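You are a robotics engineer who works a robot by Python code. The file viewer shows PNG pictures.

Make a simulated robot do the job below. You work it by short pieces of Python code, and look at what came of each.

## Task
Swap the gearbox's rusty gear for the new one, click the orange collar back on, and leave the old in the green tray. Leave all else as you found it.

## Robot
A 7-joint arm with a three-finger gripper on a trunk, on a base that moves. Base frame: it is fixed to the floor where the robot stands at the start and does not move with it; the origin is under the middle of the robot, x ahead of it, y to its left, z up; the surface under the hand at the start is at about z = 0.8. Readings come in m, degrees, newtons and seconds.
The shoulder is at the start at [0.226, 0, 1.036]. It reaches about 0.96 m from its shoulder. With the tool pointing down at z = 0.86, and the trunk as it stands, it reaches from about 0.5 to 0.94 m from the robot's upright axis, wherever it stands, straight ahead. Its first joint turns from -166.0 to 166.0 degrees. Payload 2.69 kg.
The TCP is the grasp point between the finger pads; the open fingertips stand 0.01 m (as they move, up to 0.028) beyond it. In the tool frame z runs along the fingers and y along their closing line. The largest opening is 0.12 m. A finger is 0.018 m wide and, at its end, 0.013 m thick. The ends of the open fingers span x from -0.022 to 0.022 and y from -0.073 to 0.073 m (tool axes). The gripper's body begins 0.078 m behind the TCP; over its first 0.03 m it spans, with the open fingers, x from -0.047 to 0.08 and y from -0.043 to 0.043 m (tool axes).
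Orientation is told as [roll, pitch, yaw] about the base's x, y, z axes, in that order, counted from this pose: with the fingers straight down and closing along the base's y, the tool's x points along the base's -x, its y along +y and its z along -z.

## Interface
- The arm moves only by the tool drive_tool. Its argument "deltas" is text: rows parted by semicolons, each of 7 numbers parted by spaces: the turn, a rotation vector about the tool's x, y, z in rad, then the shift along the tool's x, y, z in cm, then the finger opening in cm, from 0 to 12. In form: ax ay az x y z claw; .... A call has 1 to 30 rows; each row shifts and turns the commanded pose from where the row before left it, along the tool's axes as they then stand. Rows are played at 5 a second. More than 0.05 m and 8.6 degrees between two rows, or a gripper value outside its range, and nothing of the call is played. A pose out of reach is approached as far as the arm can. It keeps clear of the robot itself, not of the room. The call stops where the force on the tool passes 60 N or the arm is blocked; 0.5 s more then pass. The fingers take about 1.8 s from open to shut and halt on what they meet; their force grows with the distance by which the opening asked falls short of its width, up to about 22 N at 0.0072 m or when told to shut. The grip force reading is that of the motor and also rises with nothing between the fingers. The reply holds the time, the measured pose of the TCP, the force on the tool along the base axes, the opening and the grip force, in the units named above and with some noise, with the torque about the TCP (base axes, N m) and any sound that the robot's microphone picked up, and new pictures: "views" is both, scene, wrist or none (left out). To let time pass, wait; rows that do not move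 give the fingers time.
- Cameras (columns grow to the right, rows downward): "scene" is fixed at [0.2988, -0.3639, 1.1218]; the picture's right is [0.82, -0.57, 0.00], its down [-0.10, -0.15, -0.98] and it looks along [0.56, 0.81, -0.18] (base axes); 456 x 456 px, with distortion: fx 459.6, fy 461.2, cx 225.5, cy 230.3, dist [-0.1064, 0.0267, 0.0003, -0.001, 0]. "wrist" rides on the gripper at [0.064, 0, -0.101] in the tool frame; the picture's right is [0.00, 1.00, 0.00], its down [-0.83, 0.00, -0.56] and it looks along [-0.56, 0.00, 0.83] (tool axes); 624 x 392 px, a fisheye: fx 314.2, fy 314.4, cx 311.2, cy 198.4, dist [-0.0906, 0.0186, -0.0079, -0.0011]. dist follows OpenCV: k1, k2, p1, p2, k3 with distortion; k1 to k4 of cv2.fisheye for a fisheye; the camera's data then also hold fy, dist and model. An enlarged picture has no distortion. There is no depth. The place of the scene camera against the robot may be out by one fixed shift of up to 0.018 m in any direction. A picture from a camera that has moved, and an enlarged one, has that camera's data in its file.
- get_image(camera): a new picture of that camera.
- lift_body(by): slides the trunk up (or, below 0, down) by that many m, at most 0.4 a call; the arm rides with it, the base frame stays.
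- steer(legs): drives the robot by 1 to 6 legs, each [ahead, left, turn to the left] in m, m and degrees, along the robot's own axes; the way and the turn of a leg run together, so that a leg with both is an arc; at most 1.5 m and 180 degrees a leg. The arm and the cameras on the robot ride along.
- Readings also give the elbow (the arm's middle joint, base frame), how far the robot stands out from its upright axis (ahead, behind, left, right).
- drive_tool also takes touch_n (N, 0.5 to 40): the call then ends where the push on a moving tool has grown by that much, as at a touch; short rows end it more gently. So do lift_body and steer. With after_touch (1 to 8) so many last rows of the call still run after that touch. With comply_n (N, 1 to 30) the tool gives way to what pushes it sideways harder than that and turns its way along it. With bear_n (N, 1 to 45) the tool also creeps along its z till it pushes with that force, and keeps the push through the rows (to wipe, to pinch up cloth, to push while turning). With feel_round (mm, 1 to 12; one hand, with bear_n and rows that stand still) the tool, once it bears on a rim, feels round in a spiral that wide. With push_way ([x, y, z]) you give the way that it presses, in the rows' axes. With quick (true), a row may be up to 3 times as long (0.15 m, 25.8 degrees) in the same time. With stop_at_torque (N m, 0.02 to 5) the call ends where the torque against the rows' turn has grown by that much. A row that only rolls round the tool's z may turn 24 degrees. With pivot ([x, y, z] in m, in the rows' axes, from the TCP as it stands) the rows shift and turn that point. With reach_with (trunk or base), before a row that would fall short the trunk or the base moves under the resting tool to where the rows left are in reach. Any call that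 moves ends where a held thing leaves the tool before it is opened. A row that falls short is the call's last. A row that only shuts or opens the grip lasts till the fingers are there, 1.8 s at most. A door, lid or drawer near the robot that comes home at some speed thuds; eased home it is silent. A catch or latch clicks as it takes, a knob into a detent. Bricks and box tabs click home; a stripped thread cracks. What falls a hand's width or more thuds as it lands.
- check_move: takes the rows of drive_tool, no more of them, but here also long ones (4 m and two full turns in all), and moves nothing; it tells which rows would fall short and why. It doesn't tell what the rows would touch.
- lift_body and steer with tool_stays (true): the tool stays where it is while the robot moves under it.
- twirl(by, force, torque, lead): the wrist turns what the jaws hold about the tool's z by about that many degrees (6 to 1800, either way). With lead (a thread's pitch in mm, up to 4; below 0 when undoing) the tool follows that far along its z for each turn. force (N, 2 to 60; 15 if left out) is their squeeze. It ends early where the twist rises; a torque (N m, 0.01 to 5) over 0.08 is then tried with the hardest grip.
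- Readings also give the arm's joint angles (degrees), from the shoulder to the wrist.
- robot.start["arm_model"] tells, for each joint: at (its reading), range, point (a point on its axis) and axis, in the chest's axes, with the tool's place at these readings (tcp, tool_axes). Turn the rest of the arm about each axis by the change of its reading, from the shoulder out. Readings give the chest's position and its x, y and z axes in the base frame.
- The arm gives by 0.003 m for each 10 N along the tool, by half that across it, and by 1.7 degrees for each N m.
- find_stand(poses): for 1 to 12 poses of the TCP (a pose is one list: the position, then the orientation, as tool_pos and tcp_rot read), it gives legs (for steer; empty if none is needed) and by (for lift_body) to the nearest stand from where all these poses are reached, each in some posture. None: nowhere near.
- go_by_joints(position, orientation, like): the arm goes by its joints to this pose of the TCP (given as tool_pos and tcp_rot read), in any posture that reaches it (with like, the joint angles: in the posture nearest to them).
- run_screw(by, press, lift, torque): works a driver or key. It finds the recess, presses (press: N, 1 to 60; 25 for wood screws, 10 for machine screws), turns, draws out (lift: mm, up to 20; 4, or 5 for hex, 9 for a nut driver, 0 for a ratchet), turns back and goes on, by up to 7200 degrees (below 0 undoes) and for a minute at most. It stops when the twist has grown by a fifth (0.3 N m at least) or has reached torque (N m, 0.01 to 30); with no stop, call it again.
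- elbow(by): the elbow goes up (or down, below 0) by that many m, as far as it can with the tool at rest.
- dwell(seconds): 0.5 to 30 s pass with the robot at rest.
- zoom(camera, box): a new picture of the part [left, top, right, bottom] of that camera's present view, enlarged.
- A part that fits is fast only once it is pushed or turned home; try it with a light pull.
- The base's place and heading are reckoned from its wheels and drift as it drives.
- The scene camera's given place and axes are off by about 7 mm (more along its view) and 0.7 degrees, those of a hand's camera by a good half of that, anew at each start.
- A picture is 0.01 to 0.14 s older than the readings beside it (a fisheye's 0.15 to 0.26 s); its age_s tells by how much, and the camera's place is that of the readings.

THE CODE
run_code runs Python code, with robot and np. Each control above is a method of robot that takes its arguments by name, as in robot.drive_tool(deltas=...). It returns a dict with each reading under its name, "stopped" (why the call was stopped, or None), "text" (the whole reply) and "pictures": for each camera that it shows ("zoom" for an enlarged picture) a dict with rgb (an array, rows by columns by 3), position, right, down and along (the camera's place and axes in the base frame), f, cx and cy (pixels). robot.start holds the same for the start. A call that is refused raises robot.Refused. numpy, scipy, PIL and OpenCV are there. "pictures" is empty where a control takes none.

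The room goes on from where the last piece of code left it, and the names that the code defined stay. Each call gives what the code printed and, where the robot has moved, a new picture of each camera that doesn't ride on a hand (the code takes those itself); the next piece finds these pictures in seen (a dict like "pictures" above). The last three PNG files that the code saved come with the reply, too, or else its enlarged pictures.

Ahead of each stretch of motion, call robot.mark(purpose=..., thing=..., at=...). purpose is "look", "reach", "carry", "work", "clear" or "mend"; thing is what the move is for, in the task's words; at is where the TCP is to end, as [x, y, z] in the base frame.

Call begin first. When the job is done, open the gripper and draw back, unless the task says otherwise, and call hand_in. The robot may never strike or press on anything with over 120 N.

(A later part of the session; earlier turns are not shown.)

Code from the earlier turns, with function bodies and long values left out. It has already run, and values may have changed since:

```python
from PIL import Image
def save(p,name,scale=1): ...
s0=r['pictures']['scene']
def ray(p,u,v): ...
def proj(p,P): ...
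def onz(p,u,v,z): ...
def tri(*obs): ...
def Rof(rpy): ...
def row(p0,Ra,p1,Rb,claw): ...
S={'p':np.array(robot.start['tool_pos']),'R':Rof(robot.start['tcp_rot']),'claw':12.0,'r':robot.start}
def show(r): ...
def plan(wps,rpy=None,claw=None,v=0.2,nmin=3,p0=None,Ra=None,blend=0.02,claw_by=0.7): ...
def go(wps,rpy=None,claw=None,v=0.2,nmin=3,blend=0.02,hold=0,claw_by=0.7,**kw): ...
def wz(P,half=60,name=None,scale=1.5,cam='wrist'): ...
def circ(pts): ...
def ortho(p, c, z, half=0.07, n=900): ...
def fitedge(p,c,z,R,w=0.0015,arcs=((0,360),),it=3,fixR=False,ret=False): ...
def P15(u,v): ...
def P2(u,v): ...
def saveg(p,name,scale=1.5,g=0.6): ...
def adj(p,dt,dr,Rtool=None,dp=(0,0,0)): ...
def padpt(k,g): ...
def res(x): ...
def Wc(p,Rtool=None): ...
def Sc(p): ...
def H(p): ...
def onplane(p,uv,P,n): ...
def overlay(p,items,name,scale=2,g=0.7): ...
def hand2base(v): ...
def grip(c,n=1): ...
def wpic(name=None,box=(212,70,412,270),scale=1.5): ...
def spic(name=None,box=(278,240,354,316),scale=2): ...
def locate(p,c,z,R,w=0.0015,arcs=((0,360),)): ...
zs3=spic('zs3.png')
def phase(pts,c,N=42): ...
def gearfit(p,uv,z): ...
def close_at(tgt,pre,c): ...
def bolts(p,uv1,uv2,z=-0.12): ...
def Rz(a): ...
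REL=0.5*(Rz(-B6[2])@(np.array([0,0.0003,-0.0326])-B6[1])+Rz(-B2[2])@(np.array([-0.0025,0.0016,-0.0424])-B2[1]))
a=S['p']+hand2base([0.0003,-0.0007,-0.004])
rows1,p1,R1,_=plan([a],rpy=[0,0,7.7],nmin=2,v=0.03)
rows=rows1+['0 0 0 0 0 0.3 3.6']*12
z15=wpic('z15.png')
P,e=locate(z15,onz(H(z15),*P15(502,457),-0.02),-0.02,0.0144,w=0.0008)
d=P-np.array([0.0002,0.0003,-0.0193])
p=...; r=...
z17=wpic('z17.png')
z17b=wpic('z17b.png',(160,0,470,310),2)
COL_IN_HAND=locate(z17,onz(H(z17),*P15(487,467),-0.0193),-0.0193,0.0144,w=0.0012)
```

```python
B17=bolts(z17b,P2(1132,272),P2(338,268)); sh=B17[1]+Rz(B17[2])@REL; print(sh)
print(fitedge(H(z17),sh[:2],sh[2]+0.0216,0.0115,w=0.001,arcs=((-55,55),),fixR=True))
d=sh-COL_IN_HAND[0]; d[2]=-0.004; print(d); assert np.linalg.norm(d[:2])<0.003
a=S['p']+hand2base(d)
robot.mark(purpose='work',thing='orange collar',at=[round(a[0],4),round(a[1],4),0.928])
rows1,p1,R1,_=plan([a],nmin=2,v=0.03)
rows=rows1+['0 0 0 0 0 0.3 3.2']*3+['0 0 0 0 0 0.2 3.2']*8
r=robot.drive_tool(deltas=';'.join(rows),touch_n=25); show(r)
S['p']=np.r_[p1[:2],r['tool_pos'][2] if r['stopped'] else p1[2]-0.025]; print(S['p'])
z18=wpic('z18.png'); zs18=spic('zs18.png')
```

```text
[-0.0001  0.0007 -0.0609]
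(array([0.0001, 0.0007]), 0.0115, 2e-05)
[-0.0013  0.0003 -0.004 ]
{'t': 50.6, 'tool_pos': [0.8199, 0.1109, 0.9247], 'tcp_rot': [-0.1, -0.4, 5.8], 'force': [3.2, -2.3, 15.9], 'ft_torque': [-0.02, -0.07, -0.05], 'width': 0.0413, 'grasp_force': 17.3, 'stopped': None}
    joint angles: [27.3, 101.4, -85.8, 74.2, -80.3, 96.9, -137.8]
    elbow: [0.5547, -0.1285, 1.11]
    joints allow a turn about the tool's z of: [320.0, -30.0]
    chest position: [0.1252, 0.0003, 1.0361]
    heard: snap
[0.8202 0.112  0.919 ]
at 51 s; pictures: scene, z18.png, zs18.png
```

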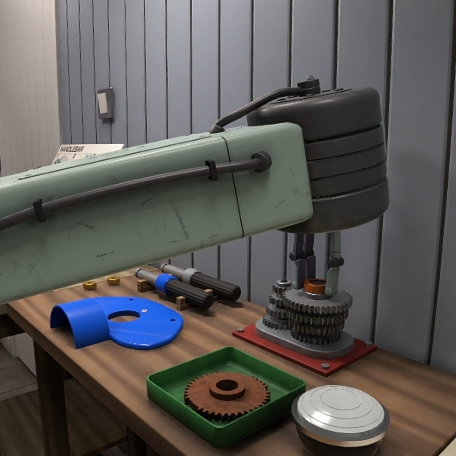

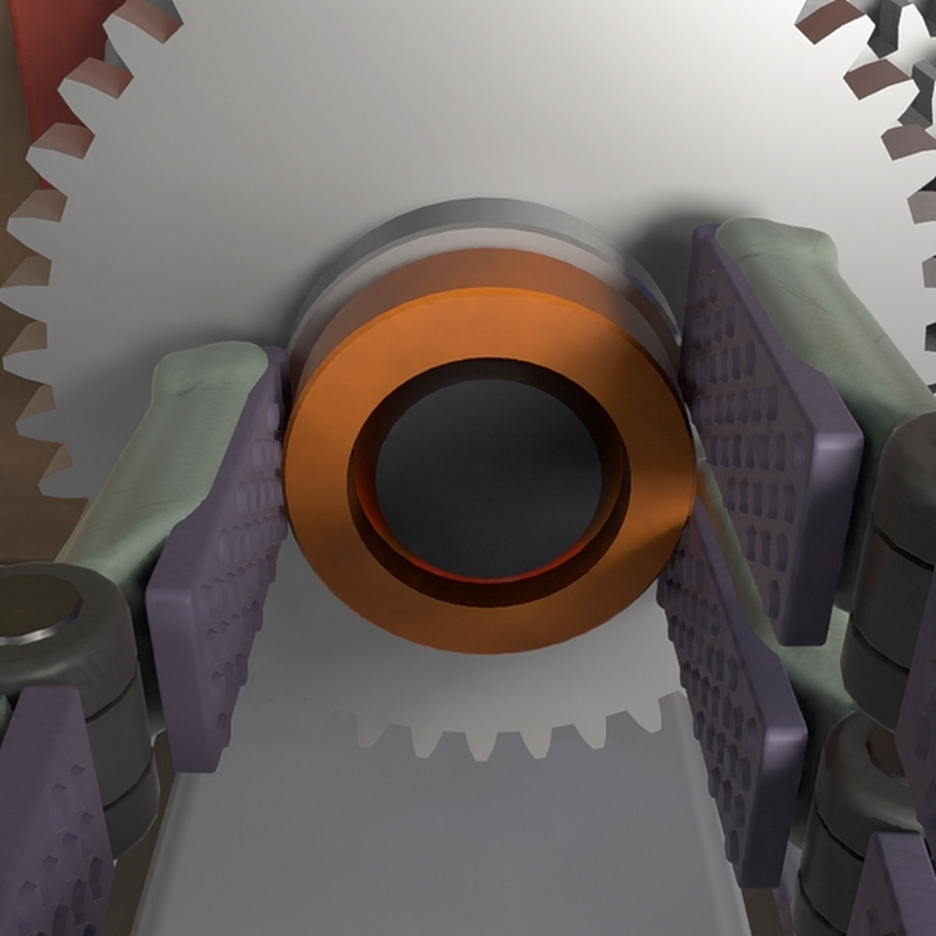

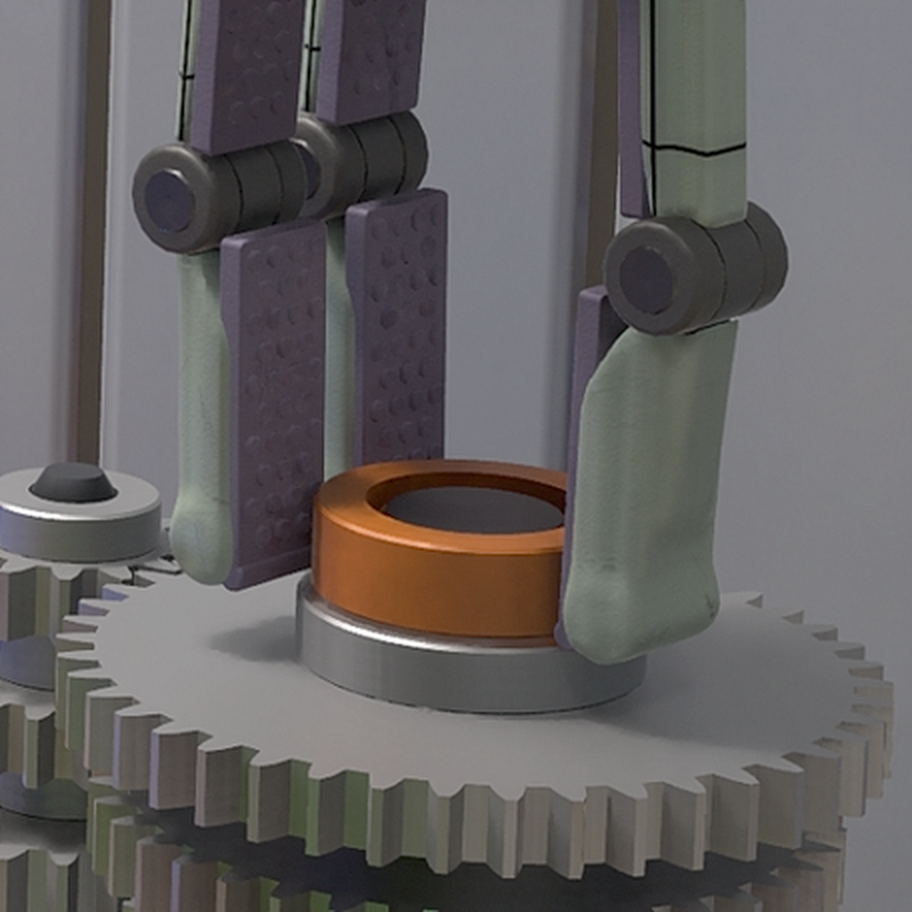

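```python
robot.mark(purpose='work',thing='orange collar',at=[0.8202,0.112,0.9275])
r=go([[*S['p'][:2],0.9277]],v=0.02,hold=3)
zs19=spic('zs19.png'); z19=wpic('z19.png')
```

```text
{'t': 52.1, 'tool_pos': [0.8201, 0.1109, 0.9247], 'tcp_rot': [-0.1, -0.1, 5.8], 'force': [3.6, -1.2, 0.9], 'ft_torque': [0.01, -0.08, -0.02], 'width': 0.0413, 'grasp_force': 17.8, 'stopped': None}
    mean force: [2.9, -1.96, 0.66]
    joint angles: [27.2, 101.6, -85.7, 74.0, -80.0, 97.1, -137.9]
    elbow: [0.5547, -0.1285, 1.11]
    joints allow a turn about the tool's z of: [320.0, -30.0]
    chest position: [0.1263, -0.0008, 1.0348]
aim [0.8202 0.112  0.9277] err [-0.0001 -0.0011 -0.003 ]
at 52 s; pictures: scene, zs19.png, z19.png
```

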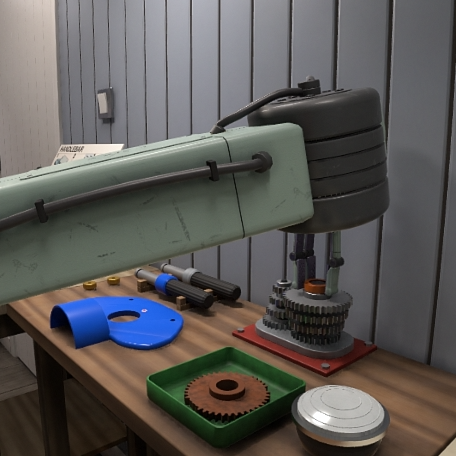

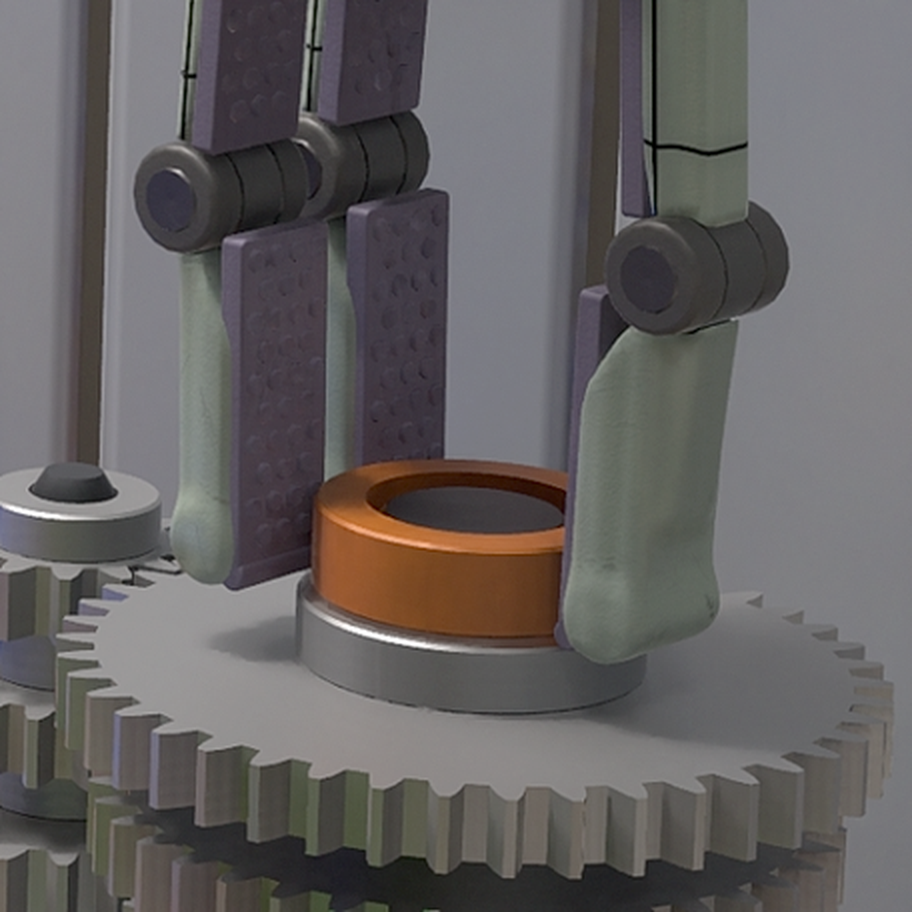

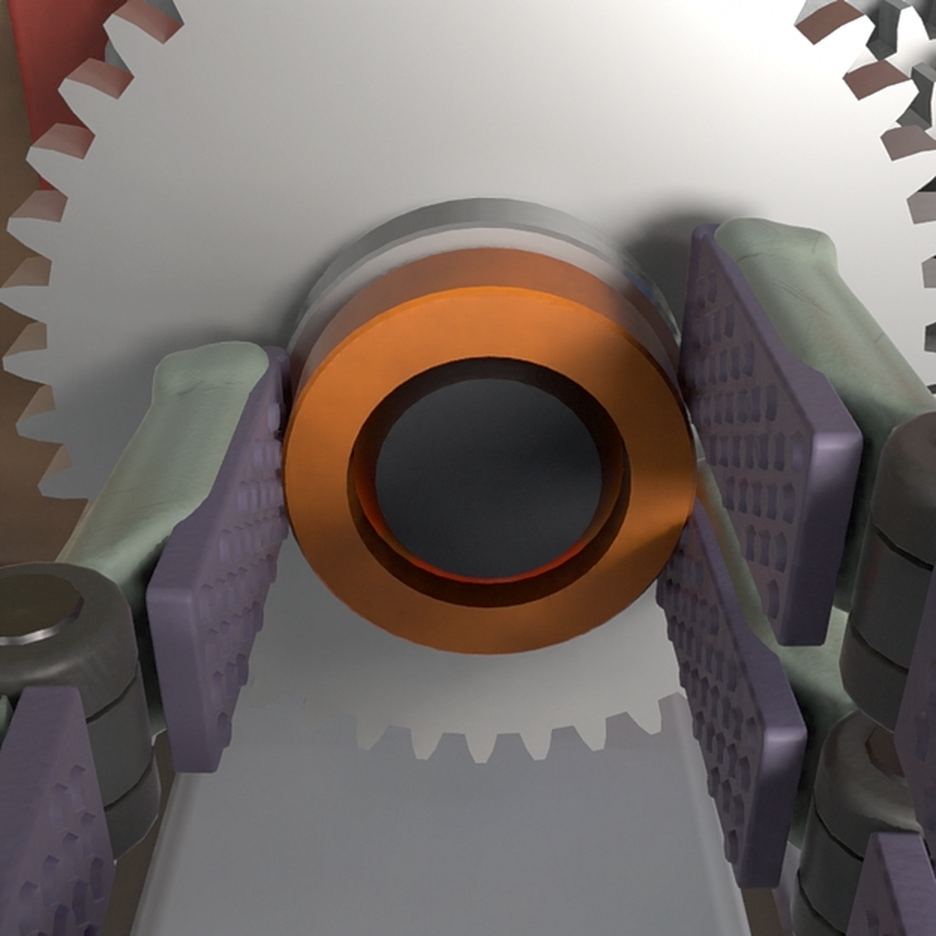

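```python
r=go([S['p']+[0.0005,-0.0004,0.002]],nmin=2,hold=3)
zs20=spic('zs20.png')
print(fitedge(Sc(zs20),[.8218,.1094],0.9112,0.0144,w=0.001,arcs=((20,250),)),fitedge(Sc(zs3),[.8218,.1094],0.9112,0.0144,w=0.001,arcs=((20,250),)))
```

```text
{'t': 53.2, 'tool_pos': [0.8201, 0.1109, 0.9248], 'tcp_rot': [0.0, 0.1, 5.8], 'force': [2.8, -1.5, -3.7], 'ft_torque': [0.06, -0.11, -0.05], 'width': 0.0413, 'grasp_force': 17.6, 'stopped': None}
    mean force: [2.53, -0.93, -3.29]
    joint angles: [27.2, 101.6, -85.7, 73.9, -80.0, 97.2, -138.0]
    elbow: [0.5547, -0.1285, 1.11]
    joints allow a turn about the tool's z of: [320.0, -30.0]
    chest position: [0.1265, -0.0007, 1.0348]
aim [0.8207 0.1116 0.9297] err [-0.0006 -0.0007 -0.0049]
(array([0.8218, 0.1092]), np.float64(0.01452), 0.00013) (array([0.8218, 0.1091]), np.float64(0.01456), 0.00012)
at 53 s; pictures: scene, zs20.png
```

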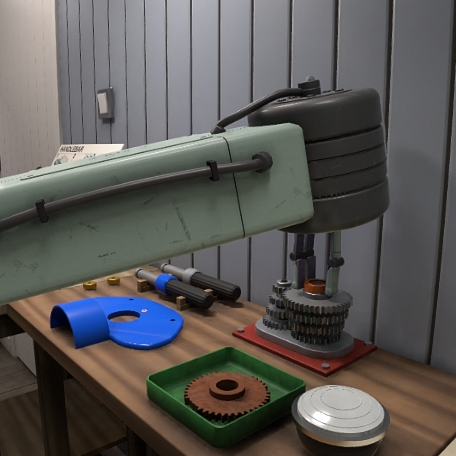

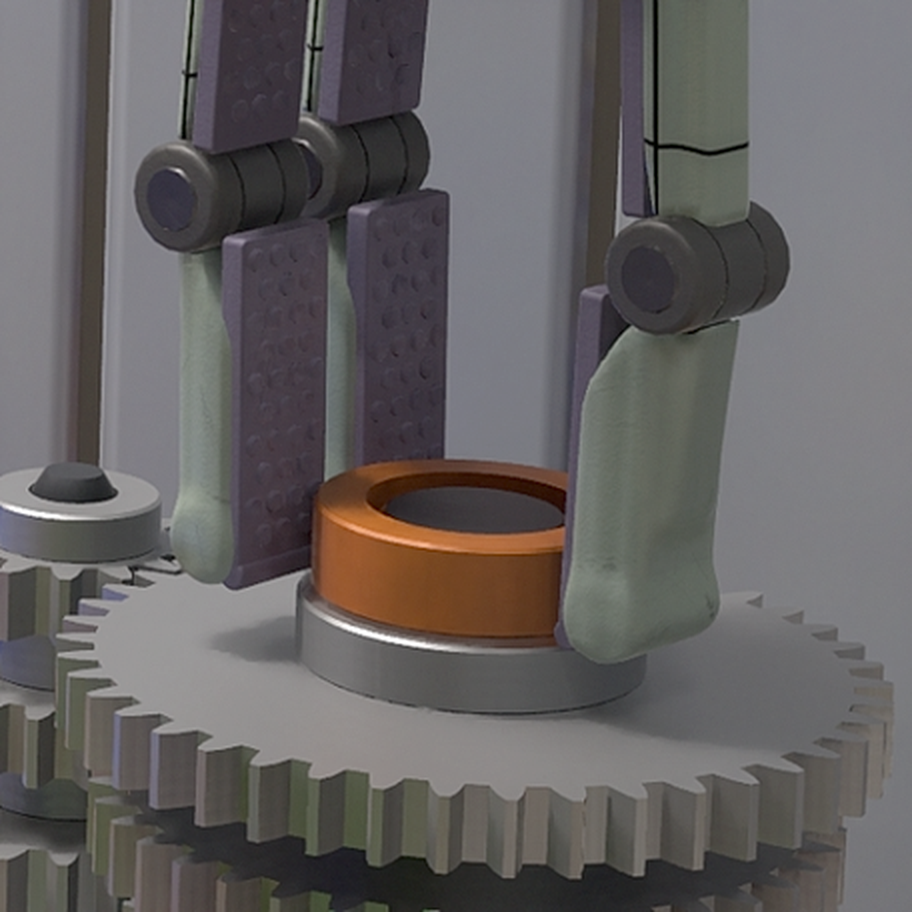

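```python
robot.mark(purpose='clear',thing='orange collar',at=[0.72,0.14,1.02])
r=grip(6.0)
p=S['p'].copy()
r=go([[p[0],p[1],0.995],[0.72,0.14,1.02]],v=0.15,blend=0.03,claw=9.0,claw_by=1,hold=1)
wf=robot.get_image(camera='wrist')['pictures']['wrist']
zf1=wz([0.82,0.135,0.89],70,'zf1.png')
sf=robot.get_image(camera='scene')['pictures']['scene']
Image.fromarray(np.hstack([s0['rgb'],sf['rgb']]).astype('uint8')).resize((1824,912),Image.LANCZOS).save('cmp.png')
zf2=spic('zf2.png',(266,262,362,358))
```

```text
{'t': 54.0, 'tool_pos': [0.8202, 0.111, 0.9294], 'tcp_rot': [0.0, 0.1, 6.3], 'force': [0.4, 0.0, -0.4], 'ft_torque': [0.0, 0.03, 0.01], 'width': 0.0602, 'grasp_force': 0.1, 'stopped': None}
    mean force: [0.69, -0.47, -0.98]
    joint angles: [27.2, 101.7, -85.6, 73.9, -79.8, 97.4, -138.4]
    elbow: [0.5533, -0.1295, 1.1102]
    joints allow a turn about the tool's z of: [320.0, -30.0]
    chest position: [0.1262, -0.0007, 1.0348]
{'t': 56.2, 'tool_pos': [0.7201, 0.1401, 1.0183], 'tcp_rot': [0.1, -0.2, 6.0], 'force': [-0.9, 0.0, -0.1], 'ft_torque': [0.0, 0.01, -0.02], 'width': 0.0899, 'grasp_force': 0.1, 'stopped': None}
    joint angles: [32.9, 109.3, -76.1, 90.6, -70.2, 102.7, -123.7]
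    elbow: [0.5291, -0.1535, 1.1618]
    joints allow a turn about the tool's z of: [300.0, -50.0]
    chest position: [0.1262, -0.0008, 1.0348]
aim [0.72 0.14 1.02] err [ 0.0001  0.0001 -0.0017]
at 56 s; pictures: scene, zf1.png, cmp.png, zf2.png
```

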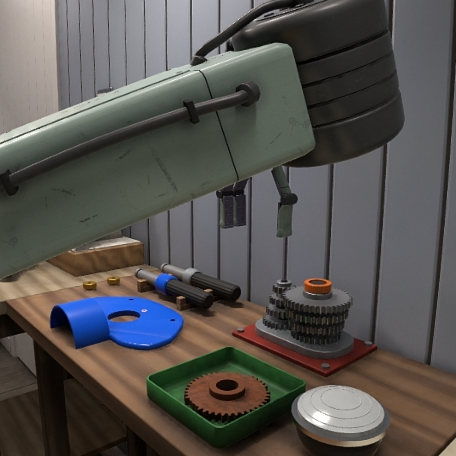

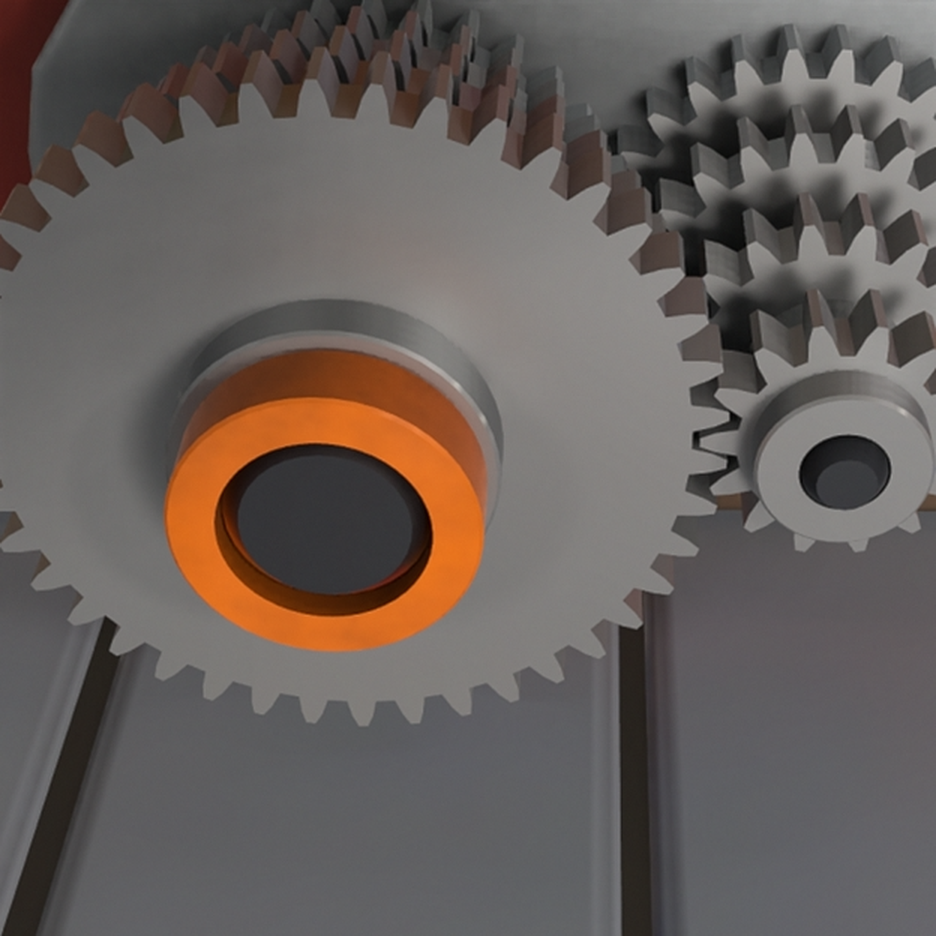

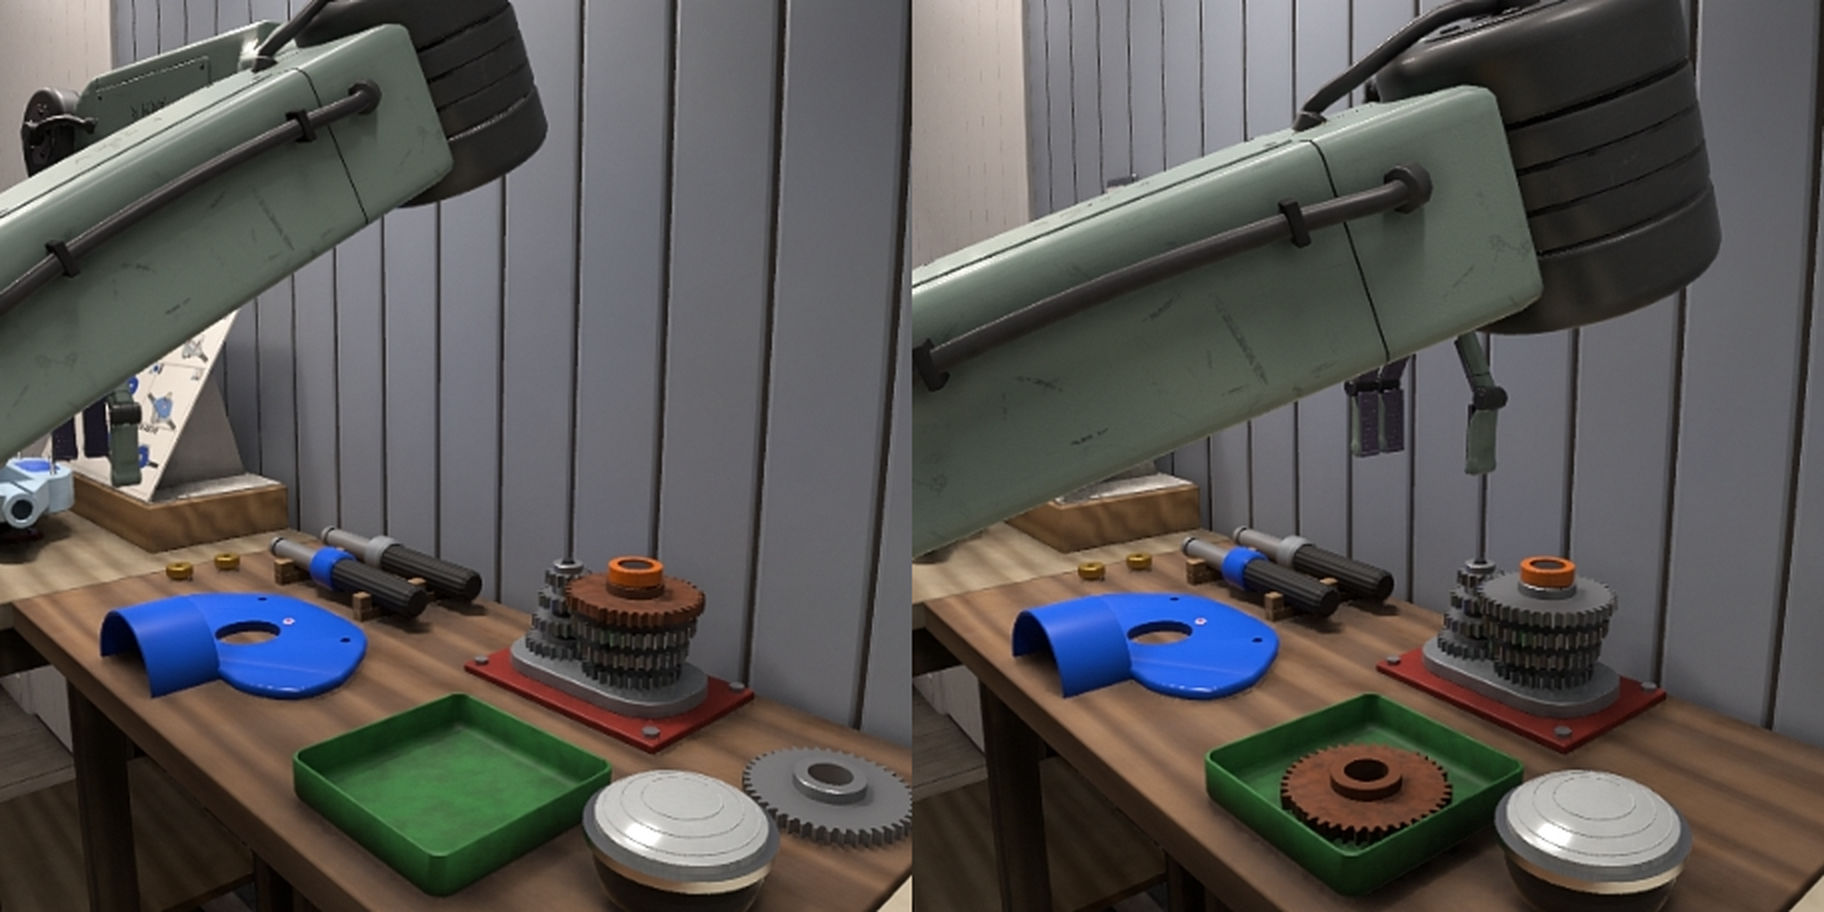

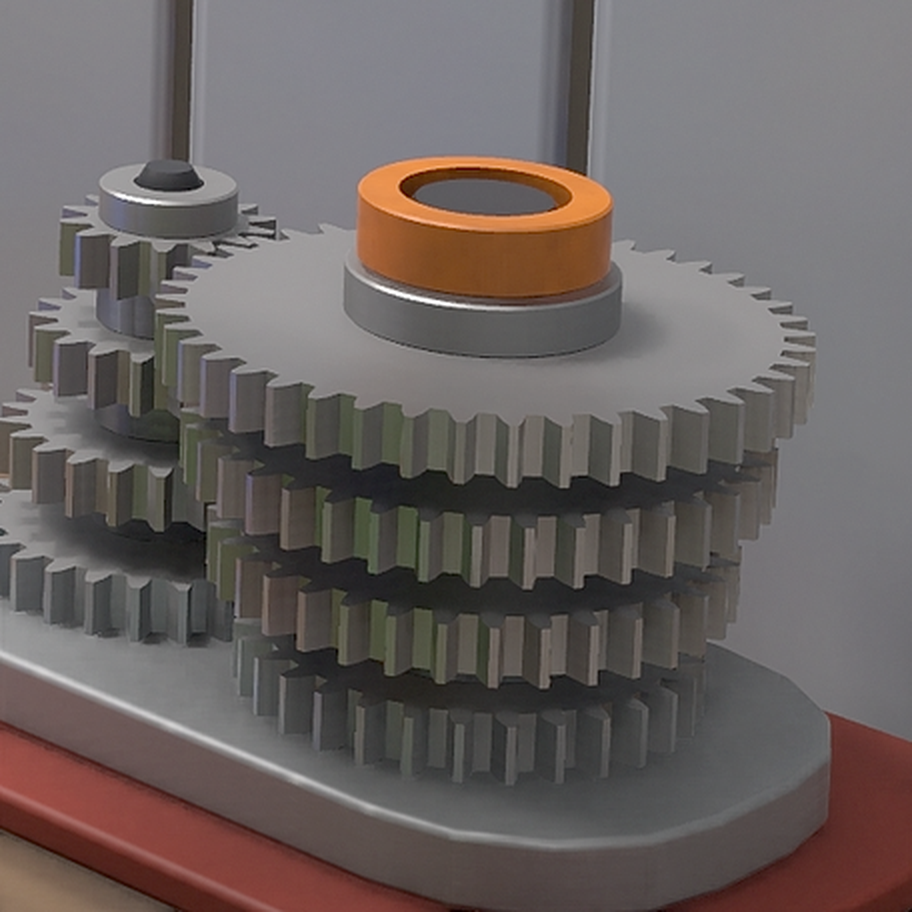

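Request:
hand_in()

```text
Handed in.
```

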